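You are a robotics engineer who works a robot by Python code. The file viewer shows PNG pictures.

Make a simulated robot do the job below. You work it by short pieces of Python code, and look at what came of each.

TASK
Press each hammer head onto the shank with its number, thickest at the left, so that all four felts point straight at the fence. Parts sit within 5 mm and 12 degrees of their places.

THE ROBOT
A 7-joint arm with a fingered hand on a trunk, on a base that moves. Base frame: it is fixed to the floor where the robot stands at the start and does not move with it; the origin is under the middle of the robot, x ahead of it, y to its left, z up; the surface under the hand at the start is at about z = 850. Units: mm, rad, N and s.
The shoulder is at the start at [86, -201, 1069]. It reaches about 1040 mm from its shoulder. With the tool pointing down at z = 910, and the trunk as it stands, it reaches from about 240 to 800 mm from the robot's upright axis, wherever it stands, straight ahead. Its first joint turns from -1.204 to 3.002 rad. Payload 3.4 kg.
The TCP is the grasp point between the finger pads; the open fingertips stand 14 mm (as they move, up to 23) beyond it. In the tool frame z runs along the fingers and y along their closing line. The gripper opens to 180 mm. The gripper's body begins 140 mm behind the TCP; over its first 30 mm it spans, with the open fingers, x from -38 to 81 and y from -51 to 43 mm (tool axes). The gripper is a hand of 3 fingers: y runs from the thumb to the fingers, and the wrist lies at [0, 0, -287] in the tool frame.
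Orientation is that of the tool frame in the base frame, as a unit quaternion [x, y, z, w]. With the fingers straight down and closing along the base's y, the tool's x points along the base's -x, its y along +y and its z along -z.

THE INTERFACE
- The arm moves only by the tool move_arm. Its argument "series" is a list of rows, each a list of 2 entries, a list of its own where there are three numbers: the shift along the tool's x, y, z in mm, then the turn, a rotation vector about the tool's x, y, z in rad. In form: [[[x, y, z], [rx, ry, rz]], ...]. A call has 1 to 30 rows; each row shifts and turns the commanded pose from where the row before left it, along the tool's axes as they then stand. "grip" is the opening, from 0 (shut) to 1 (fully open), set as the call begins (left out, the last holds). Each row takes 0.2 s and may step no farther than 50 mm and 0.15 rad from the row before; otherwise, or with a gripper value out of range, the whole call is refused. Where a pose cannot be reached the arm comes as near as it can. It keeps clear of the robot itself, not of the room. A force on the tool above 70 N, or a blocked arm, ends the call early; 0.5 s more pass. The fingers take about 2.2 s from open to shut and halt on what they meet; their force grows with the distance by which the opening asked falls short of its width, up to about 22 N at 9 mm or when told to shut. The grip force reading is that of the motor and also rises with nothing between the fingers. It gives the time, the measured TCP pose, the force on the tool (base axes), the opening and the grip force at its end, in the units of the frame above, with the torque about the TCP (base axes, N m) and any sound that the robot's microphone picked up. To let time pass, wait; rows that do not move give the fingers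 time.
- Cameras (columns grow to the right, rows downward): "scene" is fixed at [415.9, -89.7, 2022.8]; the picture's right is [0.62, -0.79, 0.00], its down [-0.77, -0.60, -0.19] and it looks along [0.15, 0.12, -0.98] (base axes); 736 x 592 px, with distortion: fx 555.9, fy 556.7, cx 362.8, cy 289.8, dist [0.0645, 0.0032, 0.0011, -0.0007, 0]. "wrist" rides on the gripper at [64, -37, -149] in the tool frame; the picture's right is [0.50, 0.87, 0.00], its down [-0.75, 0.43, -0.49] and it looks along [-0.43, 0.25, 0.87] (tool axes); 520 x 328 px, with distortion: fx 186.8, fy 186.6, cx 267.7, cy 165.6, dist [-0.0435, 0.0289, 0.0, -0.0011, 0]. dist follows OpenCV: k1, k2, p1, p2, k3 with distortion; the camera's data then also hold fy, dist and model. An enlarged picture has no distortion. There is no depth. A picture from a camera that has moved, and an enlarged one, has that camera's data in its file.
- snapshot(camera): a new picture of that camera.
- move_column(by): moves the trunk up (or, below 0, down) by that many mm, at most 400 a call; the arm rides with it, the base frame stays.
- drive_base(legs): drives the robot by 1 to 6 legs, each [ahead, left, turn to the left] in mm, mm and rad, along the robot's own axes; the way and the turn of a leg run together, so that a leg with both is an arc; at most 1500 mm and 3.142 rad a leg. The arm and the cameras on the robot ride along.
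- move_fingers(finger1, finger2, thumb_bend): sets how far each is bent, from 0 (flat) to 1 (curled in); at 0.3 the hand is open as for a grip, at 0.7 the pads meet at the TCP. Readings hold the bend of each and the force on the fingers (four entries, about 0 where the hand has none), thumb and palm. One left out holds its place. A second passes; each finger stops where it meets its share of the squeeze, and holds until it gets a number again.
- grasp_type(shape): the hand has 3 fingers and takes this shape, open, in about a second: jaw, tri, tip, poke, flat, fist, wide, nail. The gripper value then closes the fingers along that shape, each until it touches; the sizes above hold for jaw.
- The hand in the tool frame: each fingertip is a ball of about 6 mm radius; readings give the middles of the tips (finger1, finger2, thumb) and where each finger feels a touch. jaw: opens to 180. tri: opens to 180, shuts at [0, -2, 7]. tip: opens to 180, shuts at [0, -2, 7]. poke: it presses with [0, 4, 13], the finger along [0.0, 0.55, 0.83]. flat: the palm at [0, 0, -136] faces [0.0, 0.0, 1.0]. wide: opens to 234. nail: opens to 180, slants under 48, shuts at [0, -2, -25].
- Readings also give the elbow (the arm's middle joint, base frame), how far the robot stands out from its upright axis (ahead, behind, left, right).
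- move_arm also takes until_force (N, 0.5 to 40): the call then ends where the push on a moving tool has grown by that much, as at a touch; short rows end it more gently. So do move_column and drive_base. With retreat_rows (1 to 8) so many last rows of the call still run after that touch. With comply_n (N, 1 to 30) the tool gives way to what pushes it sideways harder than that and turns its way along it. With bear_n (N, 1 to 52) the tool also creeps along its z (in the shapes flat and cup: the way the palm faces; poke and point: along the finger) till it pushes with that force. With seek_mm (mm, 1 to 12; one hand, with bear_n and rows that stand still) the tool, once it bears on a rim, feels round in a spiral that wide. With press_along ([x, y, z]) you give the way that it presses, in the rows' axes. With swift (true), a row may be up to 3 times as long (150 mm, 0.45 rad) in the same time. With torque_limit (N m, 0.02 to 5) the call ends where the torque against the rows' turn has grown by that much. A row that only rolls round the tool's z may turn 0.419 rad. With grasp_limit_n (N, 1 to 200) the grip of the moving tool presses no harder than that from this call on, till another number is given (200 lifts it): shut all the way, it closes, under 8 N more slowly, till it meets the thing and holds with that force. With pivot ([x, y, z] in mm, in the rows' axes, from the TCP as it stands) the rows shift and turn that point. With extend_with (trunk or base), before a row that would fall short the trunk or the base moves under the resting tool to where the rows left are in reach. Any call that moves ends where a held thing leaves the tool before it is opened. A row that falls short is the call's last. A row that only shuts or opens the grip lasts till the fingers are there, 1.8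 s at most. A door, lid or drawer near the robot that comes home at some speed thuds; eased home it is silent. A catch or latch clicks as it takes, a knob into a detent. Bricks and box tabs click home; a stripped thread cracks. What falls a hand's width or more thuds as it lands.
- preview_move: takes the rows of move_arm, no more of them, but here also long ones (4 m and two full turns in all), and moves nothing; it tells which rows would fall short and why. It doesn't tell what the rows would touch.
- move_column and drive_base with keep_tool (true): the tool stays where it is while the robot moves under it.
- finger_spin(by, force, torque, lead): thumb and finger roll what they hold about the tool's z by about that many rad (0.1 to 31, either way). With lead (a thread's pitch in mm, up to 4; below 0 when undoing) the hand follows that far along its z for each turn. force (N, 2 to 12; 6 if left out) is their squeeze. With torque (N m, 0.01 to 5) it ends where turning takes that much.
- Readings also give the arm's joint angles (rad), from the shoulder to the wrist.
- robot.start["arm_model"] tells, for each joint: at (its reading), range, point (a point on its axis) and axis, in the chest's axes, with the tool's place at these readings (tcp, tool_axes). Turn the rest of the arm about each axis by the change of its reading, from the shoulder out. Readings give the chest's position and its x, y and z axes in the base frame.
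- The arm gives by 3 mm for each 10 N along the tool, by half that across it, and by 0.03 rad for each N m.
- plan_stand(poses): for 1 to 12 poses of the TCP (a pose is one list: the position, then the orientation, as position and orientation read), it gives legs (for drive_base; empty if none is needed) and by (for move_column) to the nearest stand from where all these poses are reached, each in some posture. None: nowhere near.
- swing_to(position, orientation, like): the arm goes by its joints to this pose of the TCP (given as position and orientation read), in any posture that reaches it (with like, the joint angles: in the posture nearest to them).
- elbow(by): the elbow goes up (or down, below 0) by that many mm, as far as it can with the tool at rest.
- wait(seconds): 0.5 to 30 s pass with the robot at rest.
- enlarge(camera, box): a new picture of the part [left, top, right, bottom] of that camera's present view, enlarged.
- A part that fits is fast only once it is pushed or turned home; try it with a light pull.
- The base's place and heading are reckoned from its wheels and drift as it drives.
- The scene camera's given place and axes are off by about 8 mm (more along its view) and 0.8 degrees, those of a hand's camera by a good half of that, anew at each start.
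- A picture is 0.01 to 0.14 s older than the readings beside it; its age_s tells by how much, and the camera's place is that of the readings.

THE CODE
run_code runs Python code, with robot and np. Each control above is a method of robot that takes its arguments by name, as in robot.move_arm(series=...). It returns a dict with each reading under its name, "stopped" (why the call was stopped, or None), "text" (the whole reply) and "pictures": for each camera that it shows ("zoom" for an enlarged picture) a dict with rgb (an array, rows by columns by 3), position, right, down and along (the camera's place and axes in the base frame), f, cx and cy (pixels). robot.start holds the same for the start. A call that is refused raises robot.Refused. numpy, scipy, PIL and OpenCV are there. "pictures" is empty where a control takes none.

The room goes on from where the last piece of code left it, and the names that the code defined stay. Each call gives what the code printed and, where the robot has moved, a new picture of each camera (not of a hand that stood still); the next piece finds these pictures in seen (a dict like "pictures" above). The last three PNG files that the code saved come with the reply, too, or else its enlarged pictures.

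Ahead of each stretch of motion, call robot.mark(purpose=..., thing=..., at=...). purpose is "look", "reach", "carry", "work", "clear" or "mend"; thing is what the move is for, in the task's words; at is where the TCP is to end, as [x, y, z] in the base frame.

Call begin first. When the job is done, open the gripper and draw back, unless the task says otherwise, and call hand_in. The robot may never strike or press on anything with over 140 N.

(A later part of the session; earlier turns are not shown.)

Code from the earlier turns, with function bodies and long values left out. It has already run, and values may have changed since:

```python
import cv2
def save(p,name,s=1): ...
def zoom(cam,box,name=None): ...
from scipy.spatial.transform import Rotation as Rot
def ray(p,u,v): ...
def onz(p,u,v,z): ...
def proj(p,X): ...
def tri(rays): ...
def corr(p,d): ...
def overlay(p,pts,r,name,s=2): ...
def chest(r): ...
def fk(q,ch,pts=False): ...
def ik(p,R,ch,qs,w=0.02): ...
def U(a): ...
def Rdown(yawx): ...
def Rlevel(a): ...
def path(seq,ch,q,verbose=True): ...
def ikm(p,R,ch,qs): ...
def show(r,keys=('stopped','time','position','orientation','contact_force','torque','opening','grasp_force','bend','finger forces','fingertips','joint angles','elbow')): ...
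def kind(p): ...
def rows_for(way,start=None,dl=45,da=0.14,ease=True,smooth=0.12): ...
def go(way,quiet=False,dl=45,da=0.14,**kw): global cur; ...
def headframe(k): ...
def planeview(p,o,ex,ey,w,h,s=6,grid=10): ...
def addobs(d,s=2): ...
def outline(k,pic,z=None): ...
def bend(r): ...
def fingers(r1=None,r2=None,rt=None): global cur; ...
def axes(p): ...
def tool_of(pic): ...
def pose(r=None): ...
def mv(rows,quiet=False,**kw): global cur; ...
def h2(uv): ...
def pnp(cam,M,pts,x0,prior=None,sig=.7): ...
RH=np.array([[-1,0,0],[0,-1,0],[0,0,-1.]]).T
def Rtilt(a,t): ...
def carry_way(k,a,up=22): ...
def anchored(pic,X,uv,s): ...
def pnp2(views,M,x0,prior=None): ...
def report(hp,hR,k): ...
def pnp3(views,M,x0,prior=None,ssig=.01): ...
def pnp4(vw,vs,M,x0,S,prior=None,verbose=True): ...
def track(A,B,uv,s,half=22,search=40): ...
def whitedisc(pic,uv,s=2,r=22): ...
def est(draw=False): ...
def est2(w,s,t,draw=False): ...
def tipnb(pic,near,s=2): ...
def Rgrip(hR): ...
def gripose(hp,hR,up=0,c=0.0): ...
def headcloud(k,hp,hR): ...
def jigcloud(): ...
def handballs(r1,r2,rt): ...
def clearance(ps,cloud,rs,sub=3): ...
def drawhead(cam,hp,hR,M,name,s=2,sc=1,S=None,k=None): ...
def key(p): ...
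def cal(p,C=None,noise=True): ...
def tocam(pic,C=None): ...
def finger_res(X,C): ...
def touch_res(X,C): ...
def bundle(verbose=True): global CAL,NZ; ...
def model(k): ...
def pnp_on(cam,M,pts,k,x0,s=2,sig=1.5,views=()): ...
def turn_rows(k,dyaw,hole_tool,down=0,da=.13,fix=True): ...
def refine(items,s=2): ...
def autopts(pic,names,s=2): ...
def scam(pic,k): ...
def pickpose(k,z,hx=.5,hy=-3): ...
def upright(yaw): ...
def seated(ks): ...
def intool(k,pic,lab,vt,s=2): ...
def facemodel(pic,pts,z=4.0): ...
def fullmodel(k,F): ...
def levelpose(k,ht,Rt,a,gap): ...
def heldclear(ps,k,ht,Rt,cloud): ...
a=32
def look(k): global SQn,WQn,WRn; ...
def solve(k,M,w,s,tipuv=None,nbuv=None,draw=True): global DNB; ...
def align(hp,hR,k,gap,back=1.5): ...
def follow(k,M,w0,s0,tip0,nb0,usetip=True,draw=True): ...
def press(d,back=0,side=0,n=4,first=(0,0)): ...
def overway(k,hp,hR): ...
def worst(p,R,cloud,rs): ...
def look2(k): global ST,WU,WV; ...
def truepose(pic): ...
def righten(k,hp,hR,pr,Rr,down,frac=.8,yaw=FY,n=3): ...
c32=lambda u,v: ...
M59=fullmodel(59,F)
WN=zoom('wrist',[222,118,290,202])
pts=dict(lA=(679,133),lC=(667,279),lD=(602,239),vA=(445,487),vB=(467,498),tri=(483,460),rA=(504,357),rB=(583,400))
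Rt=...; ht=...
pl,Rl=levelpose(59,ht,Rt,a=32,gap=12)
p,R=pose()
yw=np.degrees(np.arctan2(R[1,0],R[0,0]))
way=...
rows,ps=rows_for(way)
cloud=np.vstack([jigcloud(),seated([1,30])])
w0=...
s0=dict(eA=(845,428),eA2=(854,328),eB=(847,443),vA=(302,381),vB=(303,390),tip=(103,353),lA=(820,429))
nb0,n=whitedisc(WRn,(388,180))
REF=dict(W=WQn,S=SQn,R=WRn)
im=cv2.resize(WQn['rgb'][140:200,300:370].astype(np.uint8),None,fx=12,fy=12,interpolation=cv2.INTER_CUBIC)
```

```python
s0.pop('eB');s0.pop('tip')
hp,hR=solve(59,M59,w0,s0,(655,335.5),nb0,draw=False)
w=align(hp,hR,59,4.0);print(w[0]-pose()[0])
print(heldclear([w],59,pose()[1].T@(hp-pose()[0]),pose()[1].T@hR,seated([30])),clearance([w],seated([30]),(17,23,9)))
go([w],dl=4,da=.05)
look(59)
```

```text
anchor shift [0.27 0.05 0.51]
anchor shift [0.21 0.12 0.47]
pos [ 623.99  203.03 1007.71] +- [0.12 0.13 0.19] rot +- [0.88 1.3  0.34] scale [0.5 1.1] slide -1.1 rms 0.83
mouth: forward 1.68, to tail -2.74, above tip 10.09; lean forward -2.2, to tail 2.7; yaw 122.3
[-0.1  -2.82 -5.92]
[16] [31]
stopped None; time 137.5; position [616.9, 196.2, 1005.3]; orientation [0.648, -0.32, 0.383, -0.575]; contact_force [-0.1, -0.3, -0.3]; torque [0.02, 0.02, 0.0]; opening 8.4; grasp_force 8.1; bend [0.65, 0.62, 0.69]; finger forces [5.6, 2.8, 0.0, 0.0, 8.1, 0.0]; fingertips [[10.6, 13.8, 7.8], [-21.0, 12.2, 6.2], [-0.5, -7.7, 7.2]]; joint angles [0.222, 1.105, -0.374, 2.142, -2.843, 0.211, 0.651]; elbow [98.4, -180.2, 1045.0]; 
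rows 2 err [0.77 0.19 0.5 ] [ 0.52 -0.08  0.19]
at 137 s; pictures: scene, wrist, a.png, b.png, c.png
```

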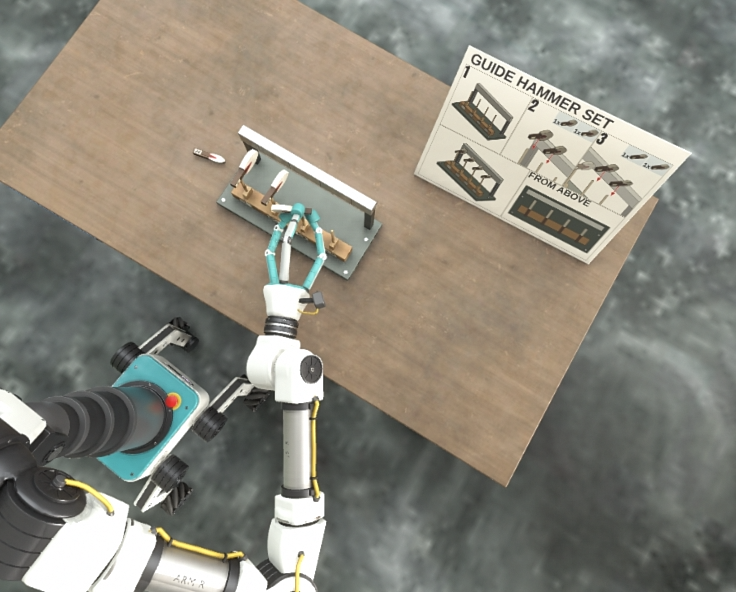

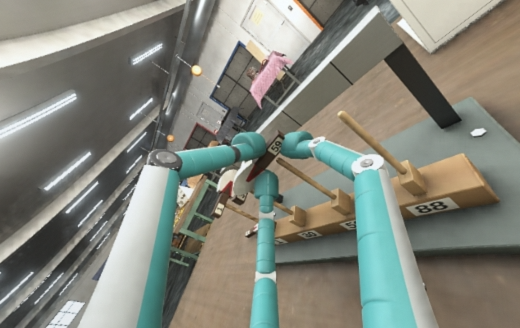

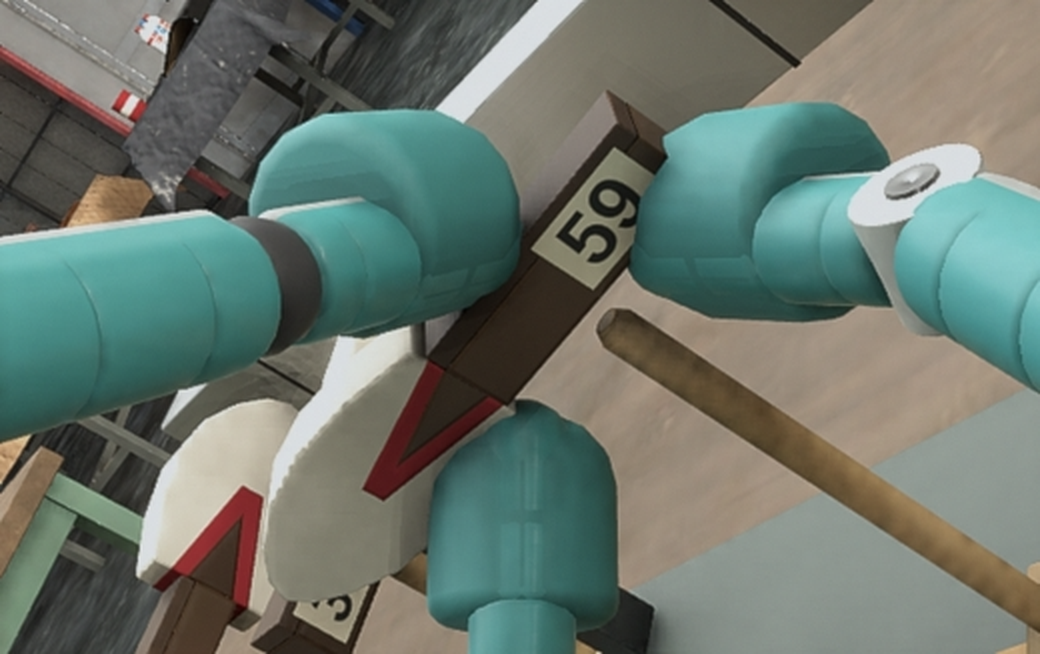

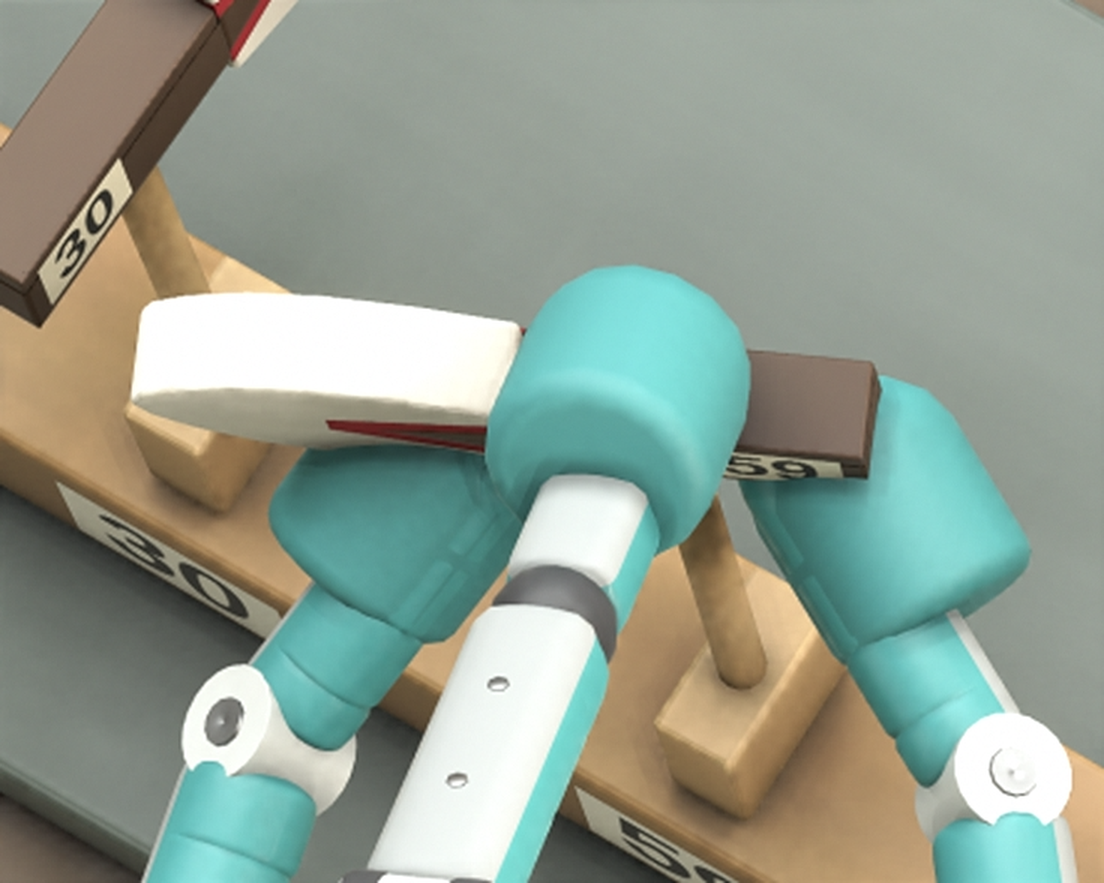

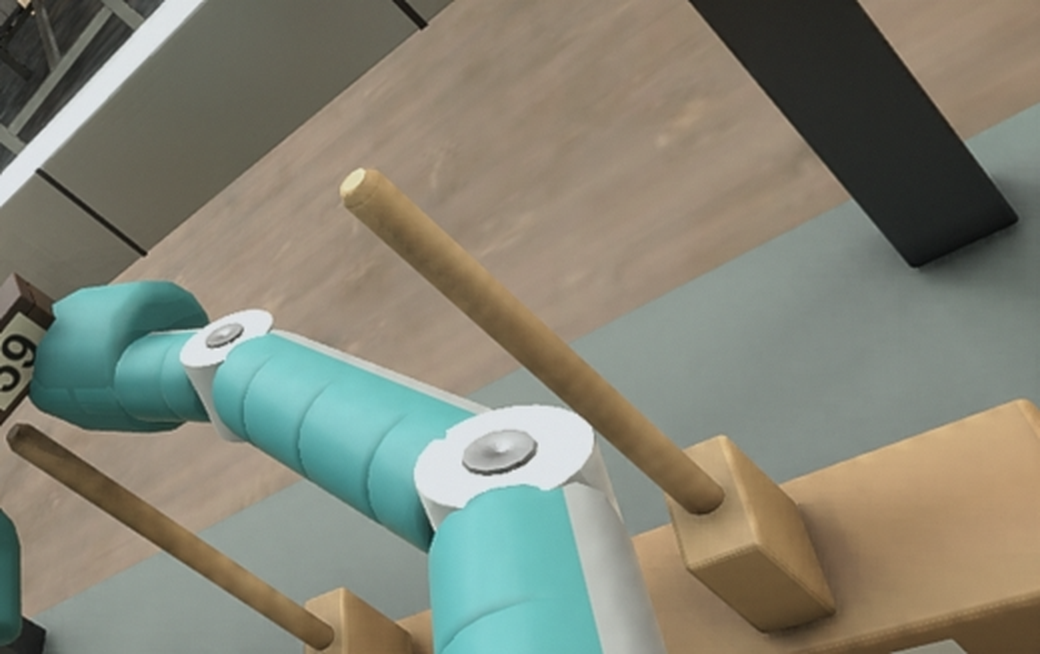

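```python
s1=dict(eA=(866,462),eA2=(874,361),vA=(327,421),vB=(329,430),lA=(840,463))
print(follow(59,M59,w0,s0,None,None)[1]);print(track(REF['W'],WQn,(655,336),2,16,70))
nb,n=whitedisc(WRn,(353,181));print(nb,n)
hp,hR=solve(59,M59,w0,s1,(606.5,321),nb)
```

```text
{'lA': ((615, 147), 1.0), 'lC': ((592, 289), 1.0), 'lD': ((531, 248), 1.0), 'vA': ((363, 489), 1.0), 'vB': ((383, 501), 1.0), 'tri': ((399, 463), 0.97), 'rA': ((428, 361), 0.99), 'rB': ((502, 404), 0.98), 'eA': ((619, 122), 1.0), 'eA2': ((609, 91), 0.98)} {'eA': ((867, 461), 0.99), 'eA2': ((875, 362), 0.98), 'vA': ((328, 421), 0.99), 'vB': ((329, 430), 0.99), 'lA': ((841, 462), 0.98)}
{'eA': (867, 461), 'eA2': (875, 362), 'vA': (328, 421), 'vB': (329, 430), 'lA': (841, 462)}
((606, 322), 0.87)
[353.05 179.63] 264
anchor shift [-0.57  0.69  0.51]
anchor shift [-0.23  0.67  0.24]
pos [ 623.43  200.31 1002.44] +- [0.13 0.14 0.16] rot +- [0.83 1.22 0.38] scale [0.6 1.6] slide -1.9 rms 0.78
[('lA', [-0.0, 0.2]), ('lC', [0.2, 1.5]), ('lD', [-0.7, 1.3]), ('vA', [-0.8, -0.1]), ('vB', [-0.2, -0.4]), ('tri', [0.3, -0.2]), ('rA', [0.1, 0.1]), ('rB', [0.4, 1.6]), ('eA', [-0.1, 0.4]), ('eA2', [-0.9, -0.7]), ('eA', [-0.1, -1.7]), ('eA2', [1.1, 0.8]), ('vA', [0.4, 0.1]), ('vB', [1.4, -0.0]), ('lA', [1.5, -0.6])]
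mouth: forward -0.27, to tail -0.49, above tip 4.80; lean forward -1.8, to tail 0.4; yaw 122.2
at 137 s; pictures: a.png, b.png
```

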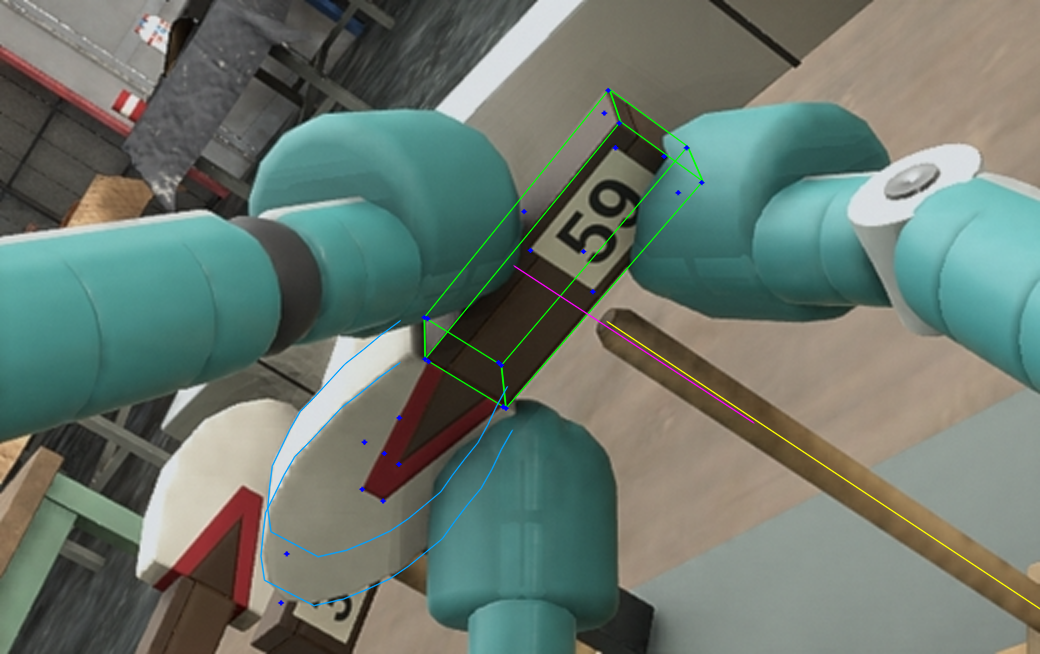

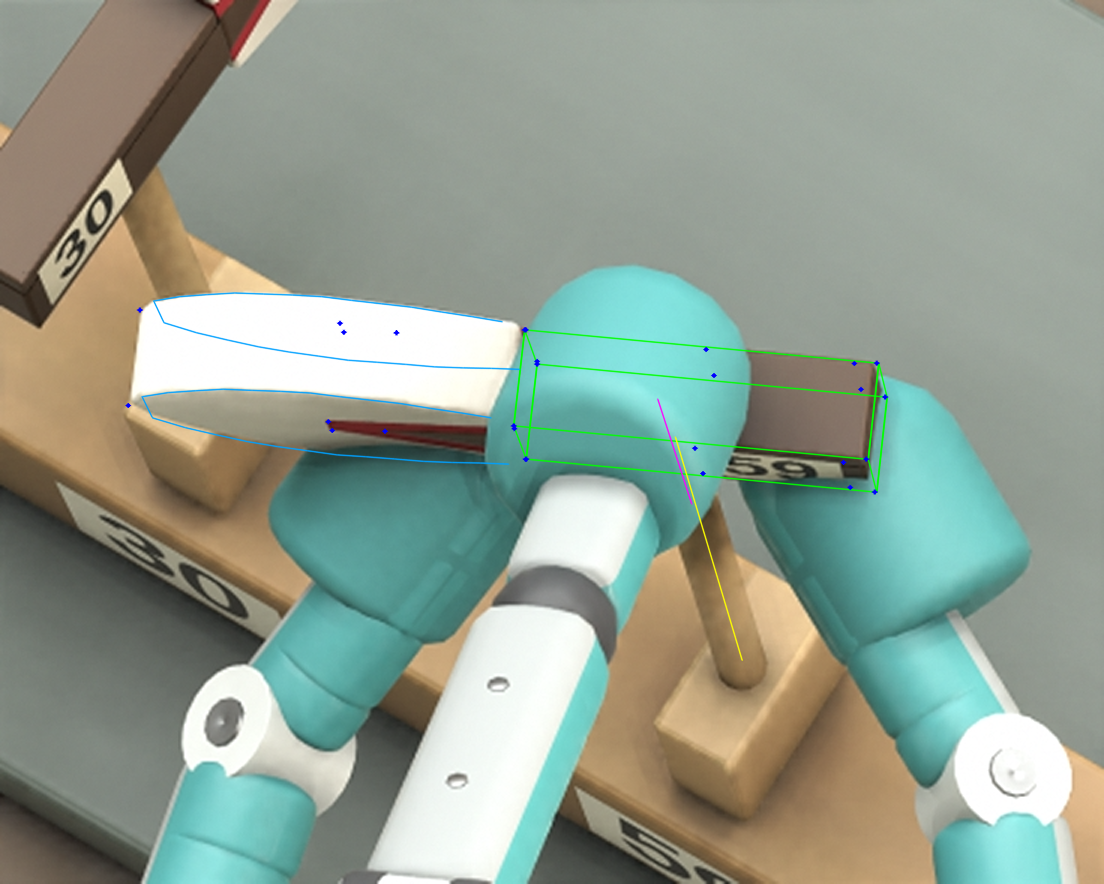

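```python
robot.mark(purpose='work',thing='hammer head 59',at=[617,196,995])
press(12.6,n=6,first=(-.1,.45))
look(59)
```

```text
stopped None; position [617.3, 195.5, 995.1]; grasp_force 6.0; bend [0.67, 0.61, 0.69]; finger forces [3.2, 0.8, 0.0, 0.0, 7.9, 0.0]; fingertips [[9.8, 9.1, 8.3], [-21.8, 14.5, 8.1], [-0.7, -10.5, 7.6]]; touch [[10.2, 5.2, 8.2], [-23.0, 9.2, 8.2], [-1.3, -7.0, 8.4]]; 
F up 3.7 forward -0.5 to tail 0.6
[]
at 140 s; pictures: scene, wrist, a.png, b.png, c.png
```

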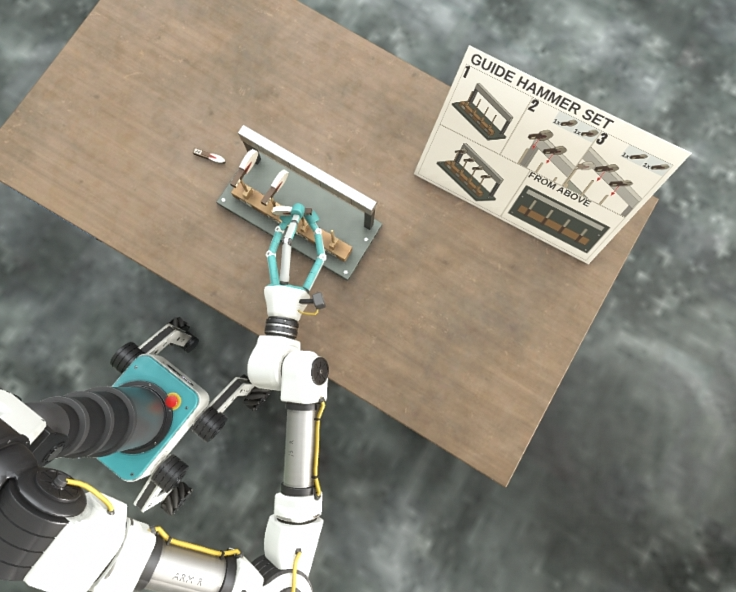

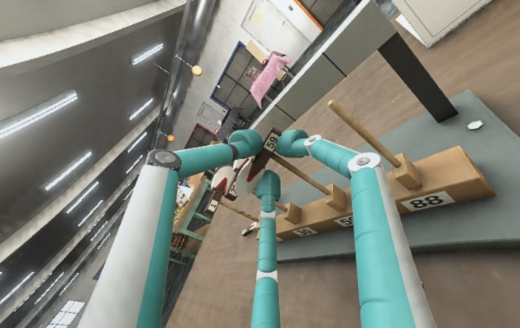

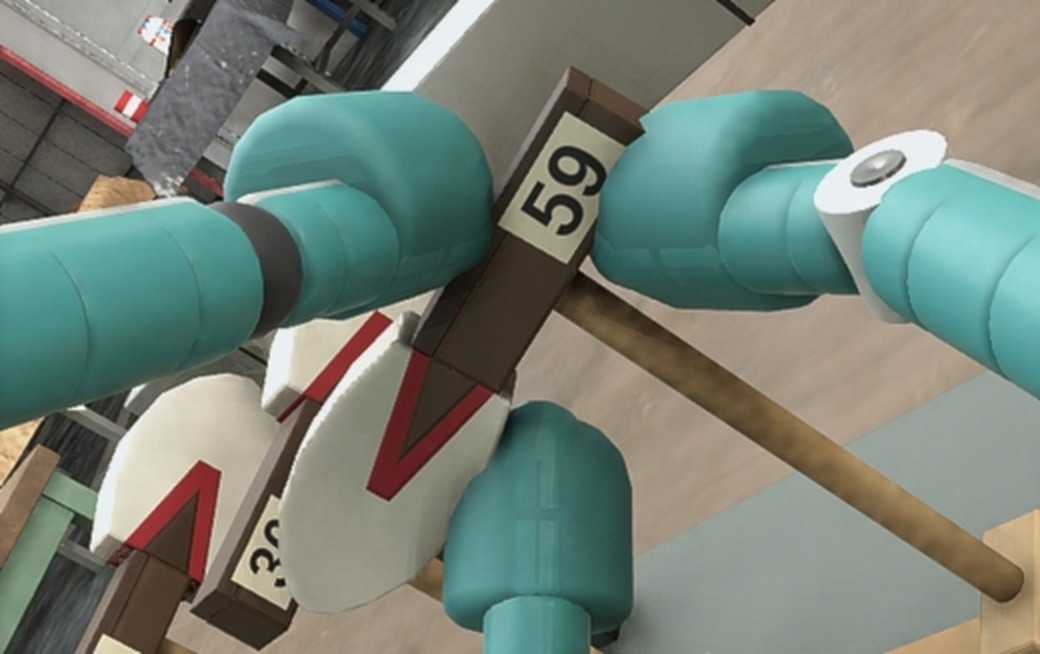

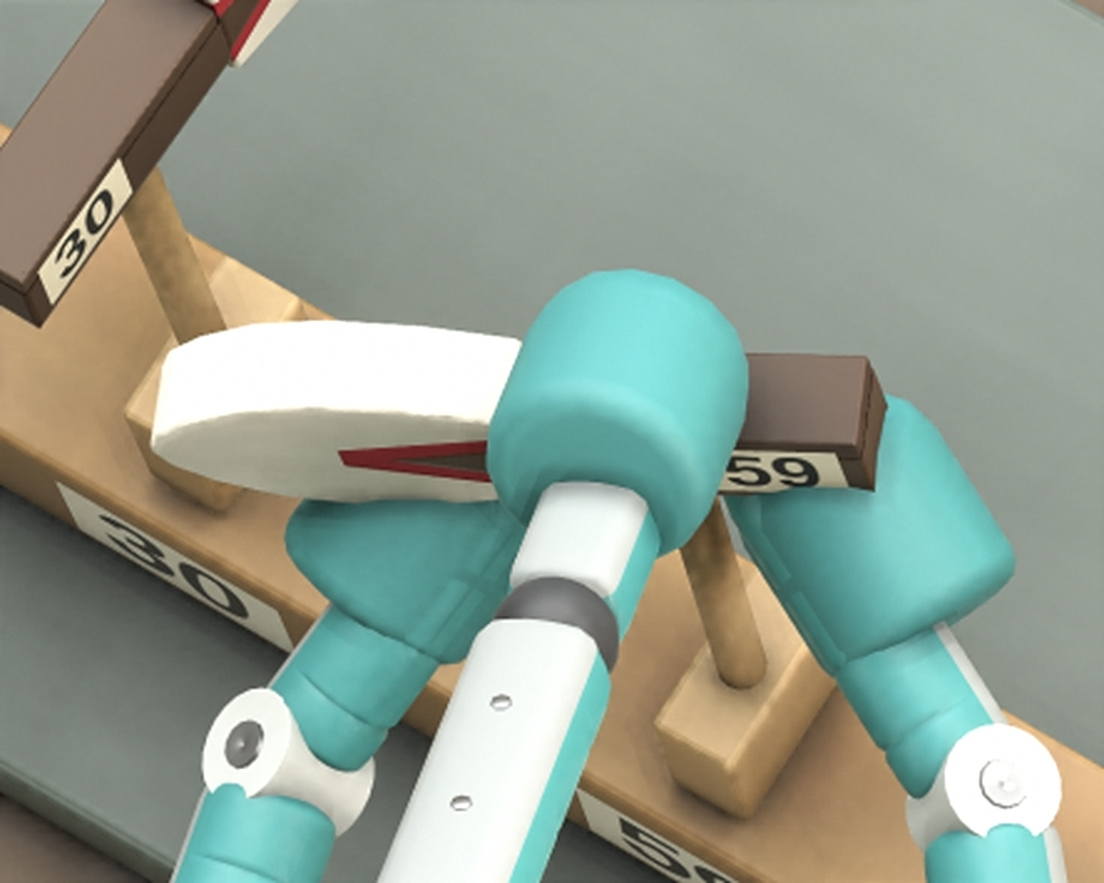

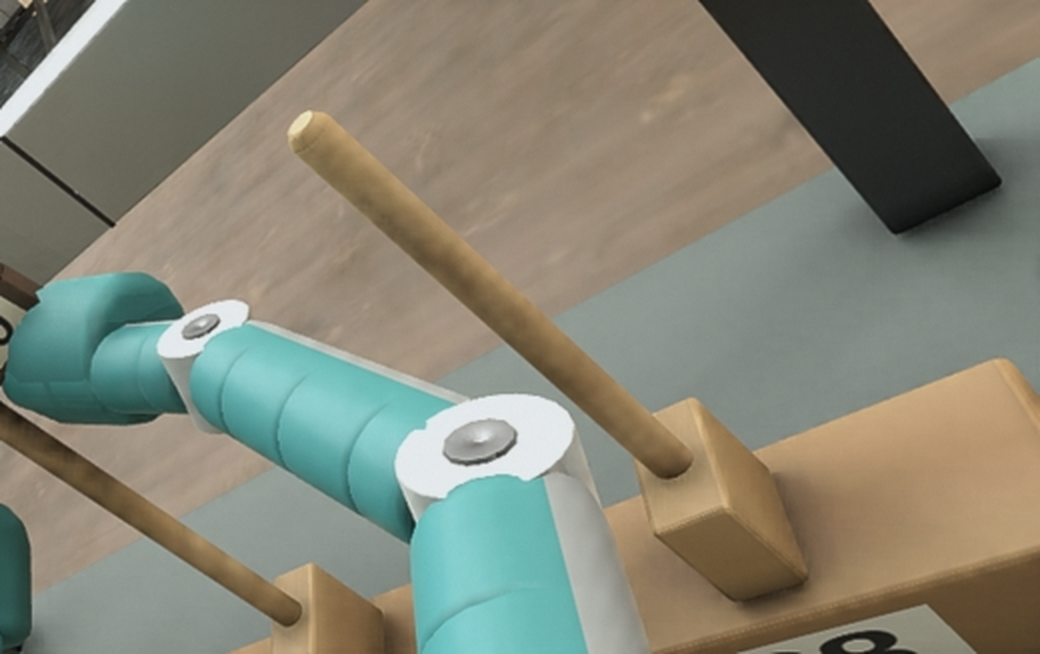

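```python
w1=dict(lA=(565,111),lC=(567,265),lD=(498,226),vA=(367,488),vB=(389,500),tri=(399,461),rA=(413,350),rB=(494,392),eA=(568,86),eA2=(570,66))
s1=dict(eA=(861,446),eA2=(868,357),vA=(338,451),vB=(342,465),lA=(836,452))
nb,n=whitedisc(WRn,(301,124));print(nb,n)
hp,hR=solve(59,M59,w1,s1,None,nb)
p,R=pose();print('head in tool',R.T@(hp-p))
```

```text
[300.29 122.38] 221
anchor shift [-0.08  0.49  0.37]
pos [623.92 201.25 994.89] +- [0.11 0.11 0.1 ] rot +- [0.68 0.87 0.35] scale [ 0.7 -0.1] slide -1.9 rms 0.54
[('lA', [1.2, 0.6]), ('lC', [-0.2, 0.1]), ('lD', [-0.2, -0.2]), ('vA', [-0.3, 0.3]), ('vB', [-0.1, 0.1]), ('tri', [0.0, -0.6]), ('rA', [0.3, -0.4]), ('rB', [0.1, 1.0]), ('eA', [-0.6, 0.0]), ('eA2', [-0.2, -0.3]), ('eA', [-1.4, -0.4]), ('eA2', [0.2, 0.1]), ('vA', [-0.2, 0.1]), ('vB', [1.3, -0.1]), ('lA', [0.7, 0.1])]
mouth: forward -0.33, to tail -0.27, above tip -2.65; lean forward 7.5, to tail -7.0; yaw 123.9
head in tool [-1.42 -1.27  8.85]
at 140 s; pictures: a.png, b.png
```

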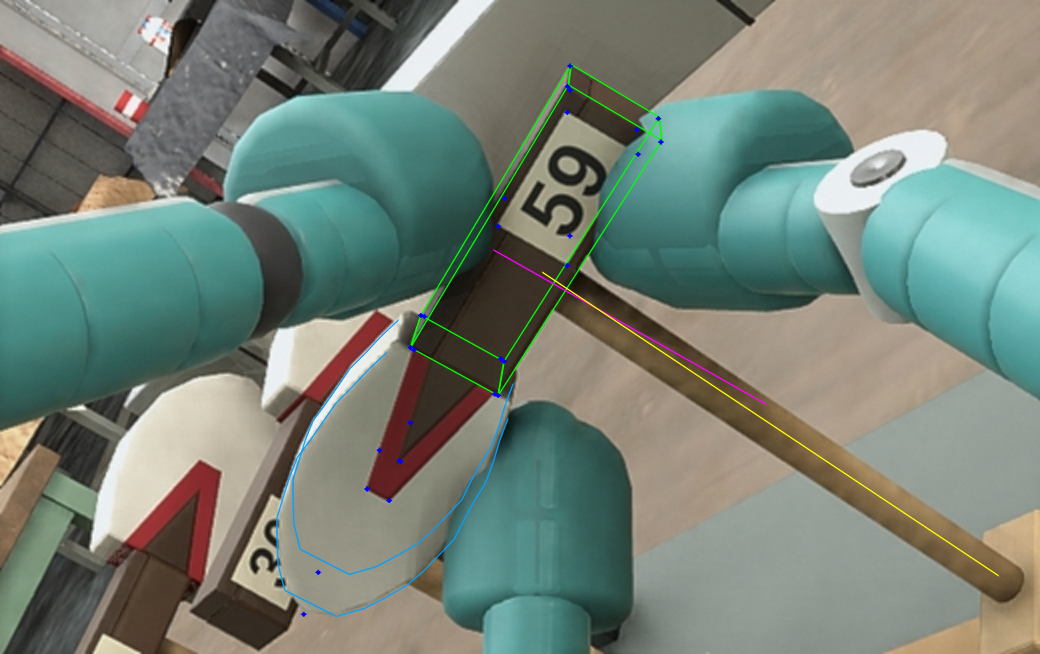

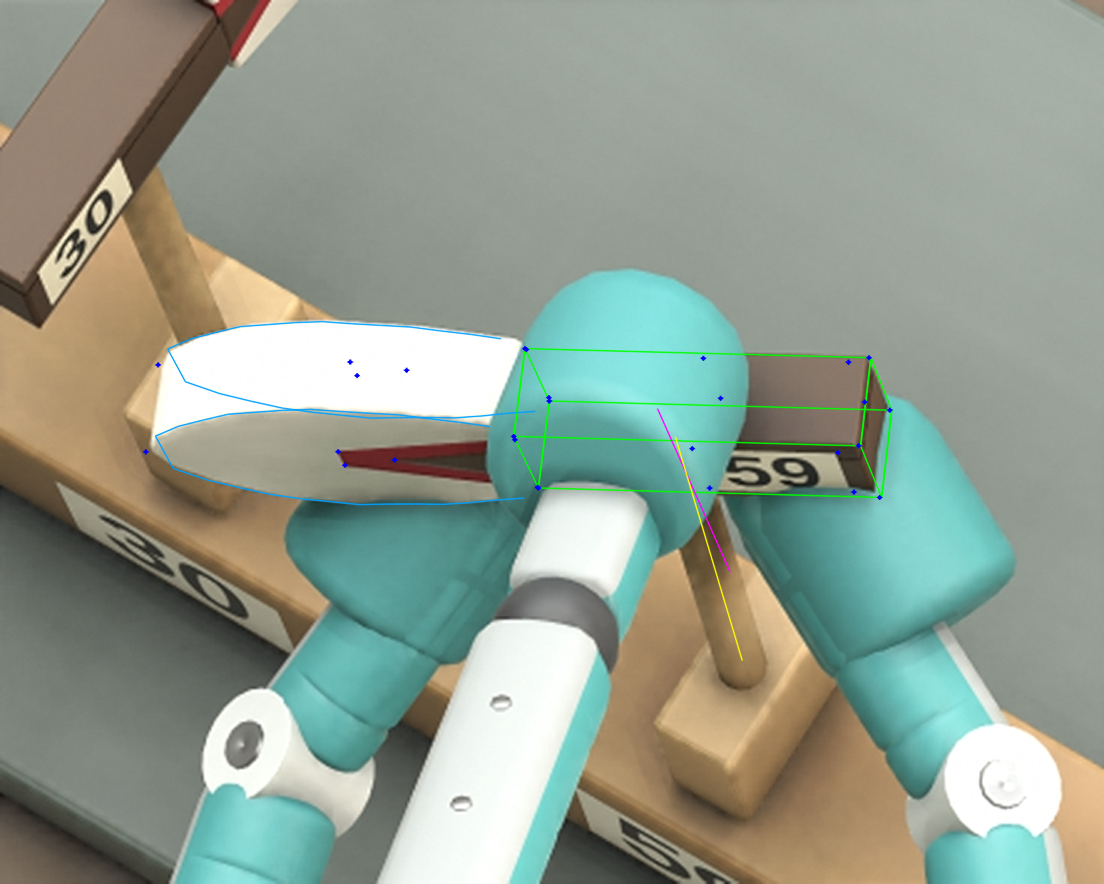

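```python
press(4.2,back=1.6,side=1.5,n=4)
look(59)
```

```text
stopped None; position [616.0, 194.3, 992.8]; grasp_force 8.8; bend [0.67, 0.62, 0.68]; finger forces [3.8, 1.6, 0.1, 0.0, 12.0, 0.0]; fingertips [[8.9, 10.5, 8.6], [-22.1, 11.2, 7.0], [0.3, -11.0, 6.1]]; touch [[8.6, 6.5, 8.3], [-21.6, 6.4, 6.7], [-0.1, -7.1, 7.3]]; 
F up 6.9 forward 3.2 to tail -0.9
[]
at 141 s; pictures: scene, wrist, a.png, b.png, c.png
```

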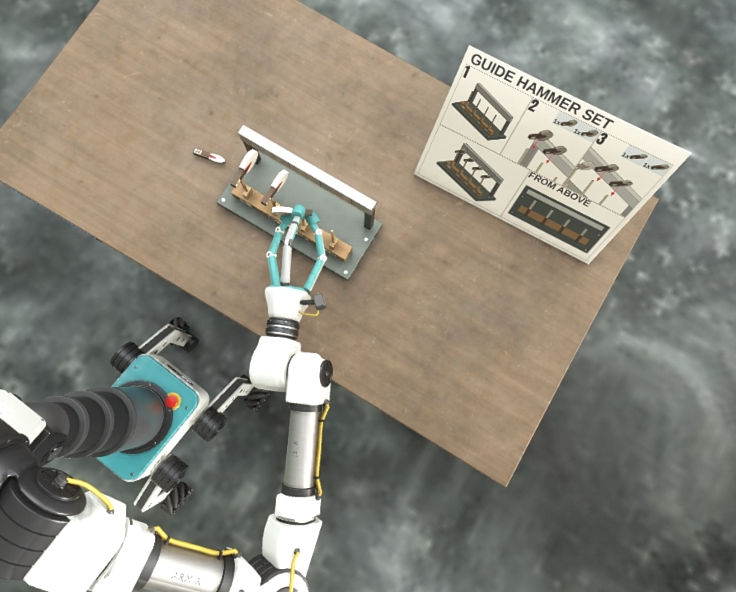

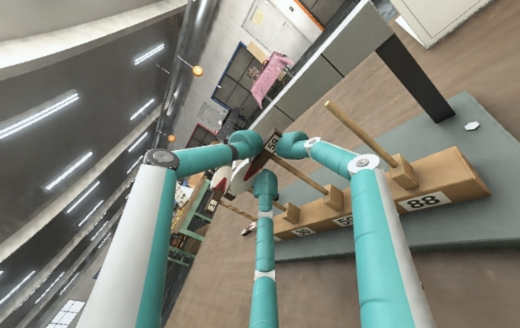

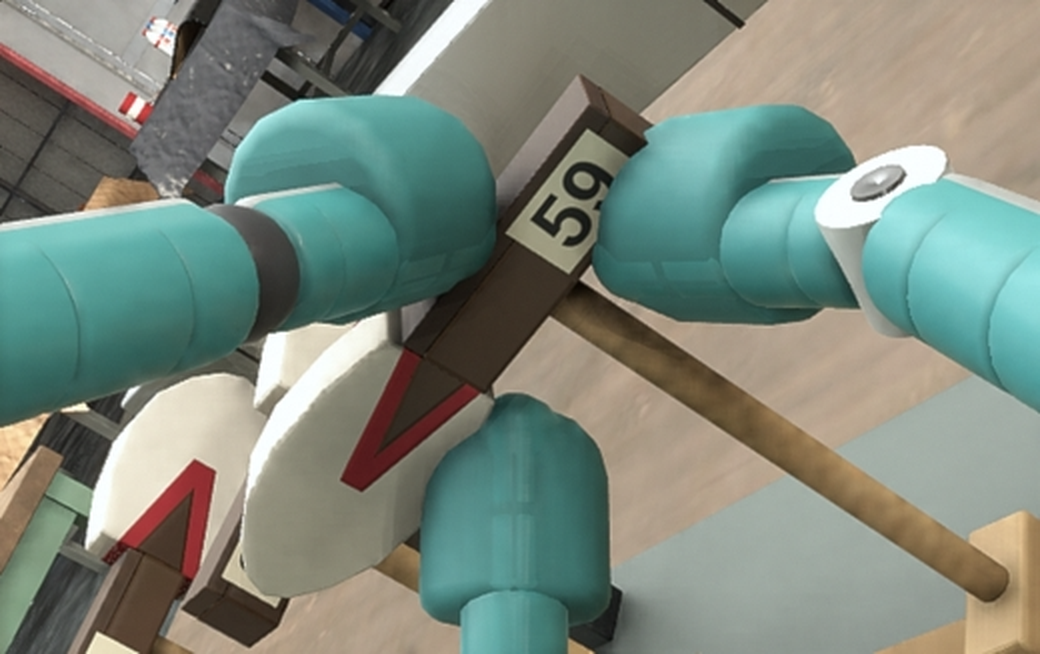

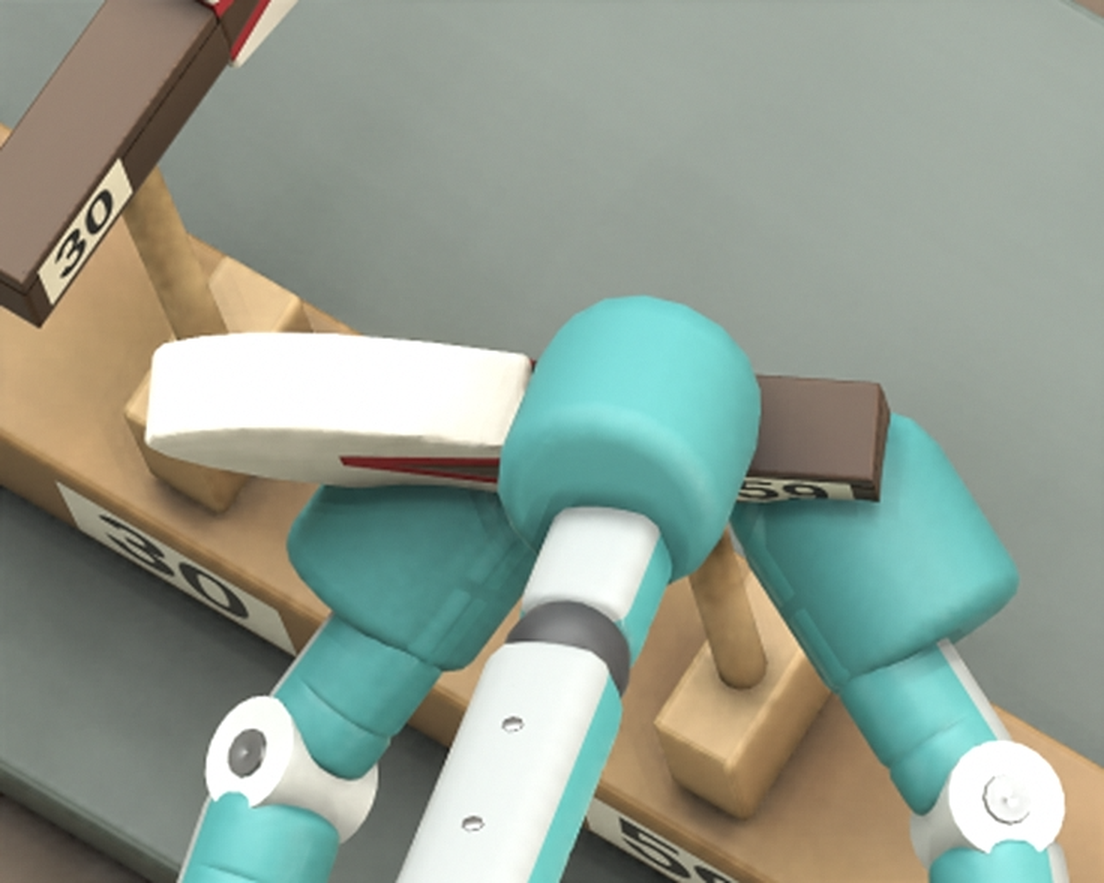

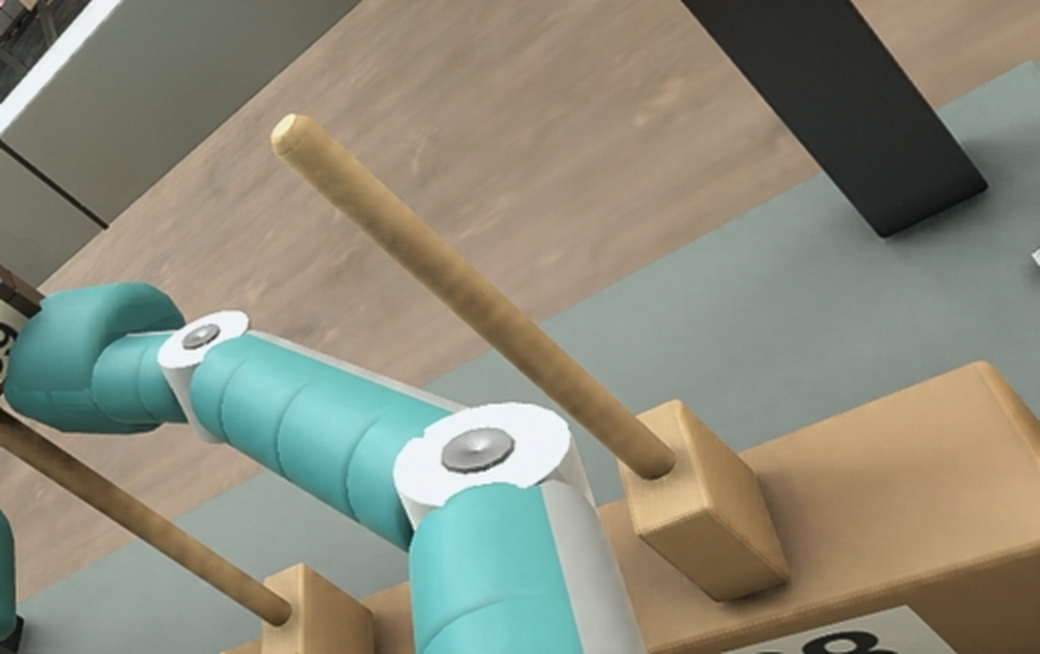

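```python
w1=dict(lA=(587,127),lC=(568,274),lD=(505,233),vA=(340,479),vB=(361,491),tri=(376,454),rA=(404,348),rB=(481,391),eA=(591,103),eA2=(581,73))
s1=dict(eA=(875,482),eA2=(882,383),vA=(341,457),vB=(344,466),lA=(849,484))
nb,n=whitedisc(WRn,(284,126));print(nb,n)
hp,hR=solve(59,M59,w1,s1,None,nb)
p,R=pose();print('head in tool',R.T@(hp-p))
```

```text
[283.32 125.5 ] 217
anchor shift [0.27 0.02 0.63]
pos [623.49 200.01 994.24] +- [0.11 0.12 0.12] rot +- [0.76 1.06 0.34] scale [0.4 2.1] slide -1.5 rms 0.61
[('lA', [0.3, 0.7]), ('lC', [-0.1, 0.5]), ('lD', [-0.4, 0.2]), ('vA', [-0.2, 0.3]), ('vB', [0.0, 0.1]), ('tri', [0.2, -0.5]), ('rA', [0.2, -0.0]), ('rB', [-0.7, 1.5]), ('eA', [-0.1, -0.1]), ('eA2', [-0.8, -0.1]), ('eA', [0.0, -0.9]), ('eA2', [0.6, 0.5]), ('vA', [0.6, -0.0]), ('vB', [1.1, -0.3]), ('lA', [1.9, -0.1])]
mouth: forward -0.35, to tail -0.14, above tip -3.39; lean forward -2.1, to tail -0.2; yaw 123.6
head in tool [-1.32 -1.95  8.78]
at 141 s; pictures: a.png, b.png
```

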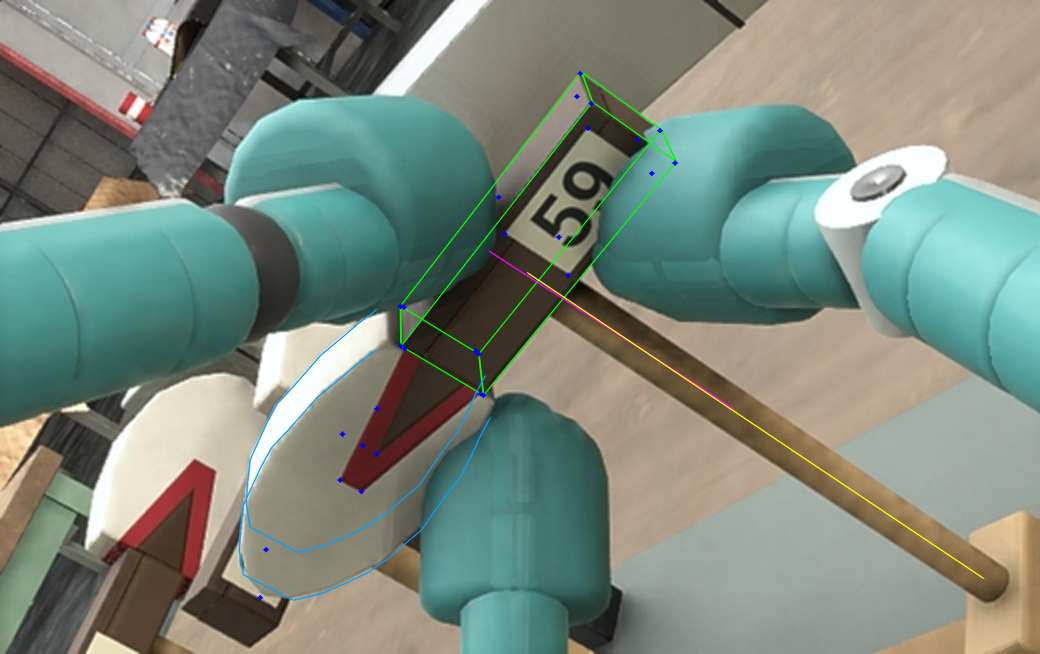

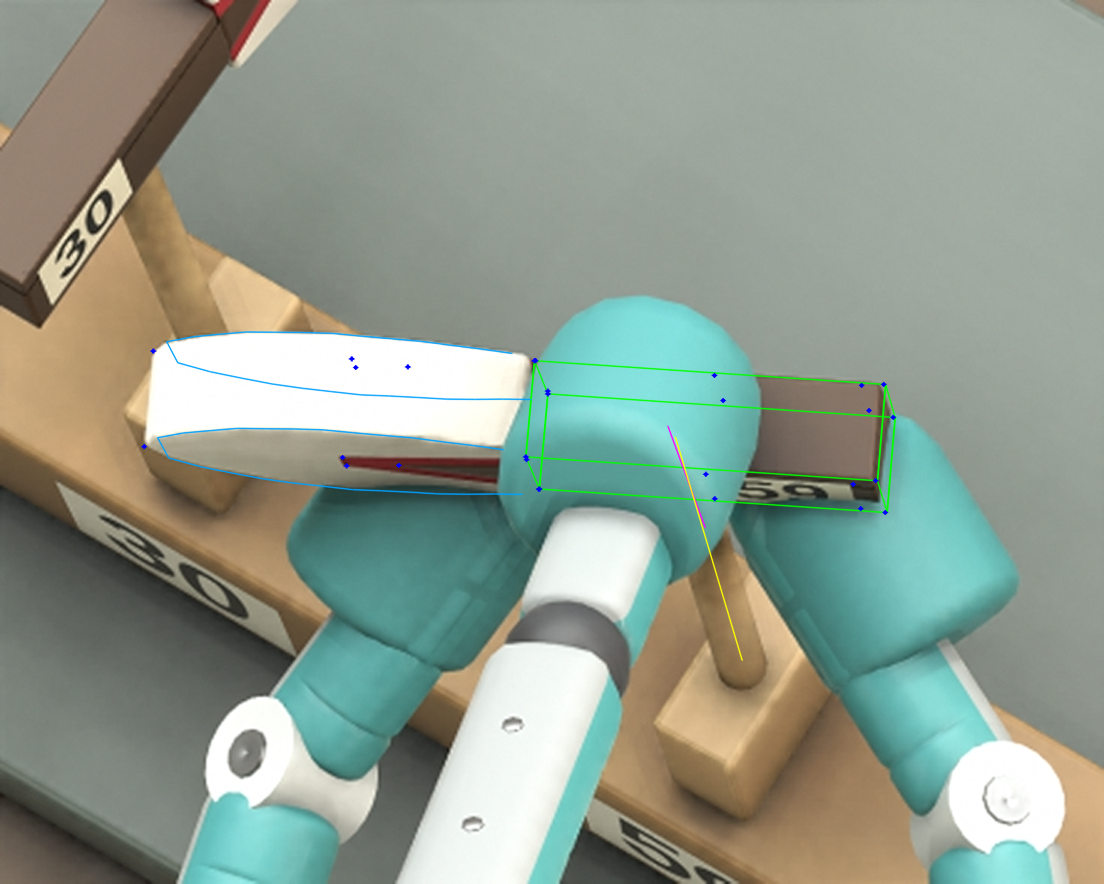

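```python
press(3.2,back=-.9,side=-.1,n=3)
look(59)
```

```text
stopped None; position [615.6, 193.6, 991.2]; grasp_force 7.6; bend [0.68, 0.62, 0.69]; finger forces [3.0, 0.0, 0.1, 0.0, 12.0, 0.1]; fingertips [[7.5, 8.7, 6.8], [-20.6, 12.8, 7.7], [0.5, -11.8, 8.6]]; touch [[7.7, 3.6, 7.2], None, [-0.3, -9.2, 10.3]]; 
F up 7.2 forward 0.0 to tail -0.9
[]
at 142 s; pictures: scene, wrist, a.png, b.png, c.png
```

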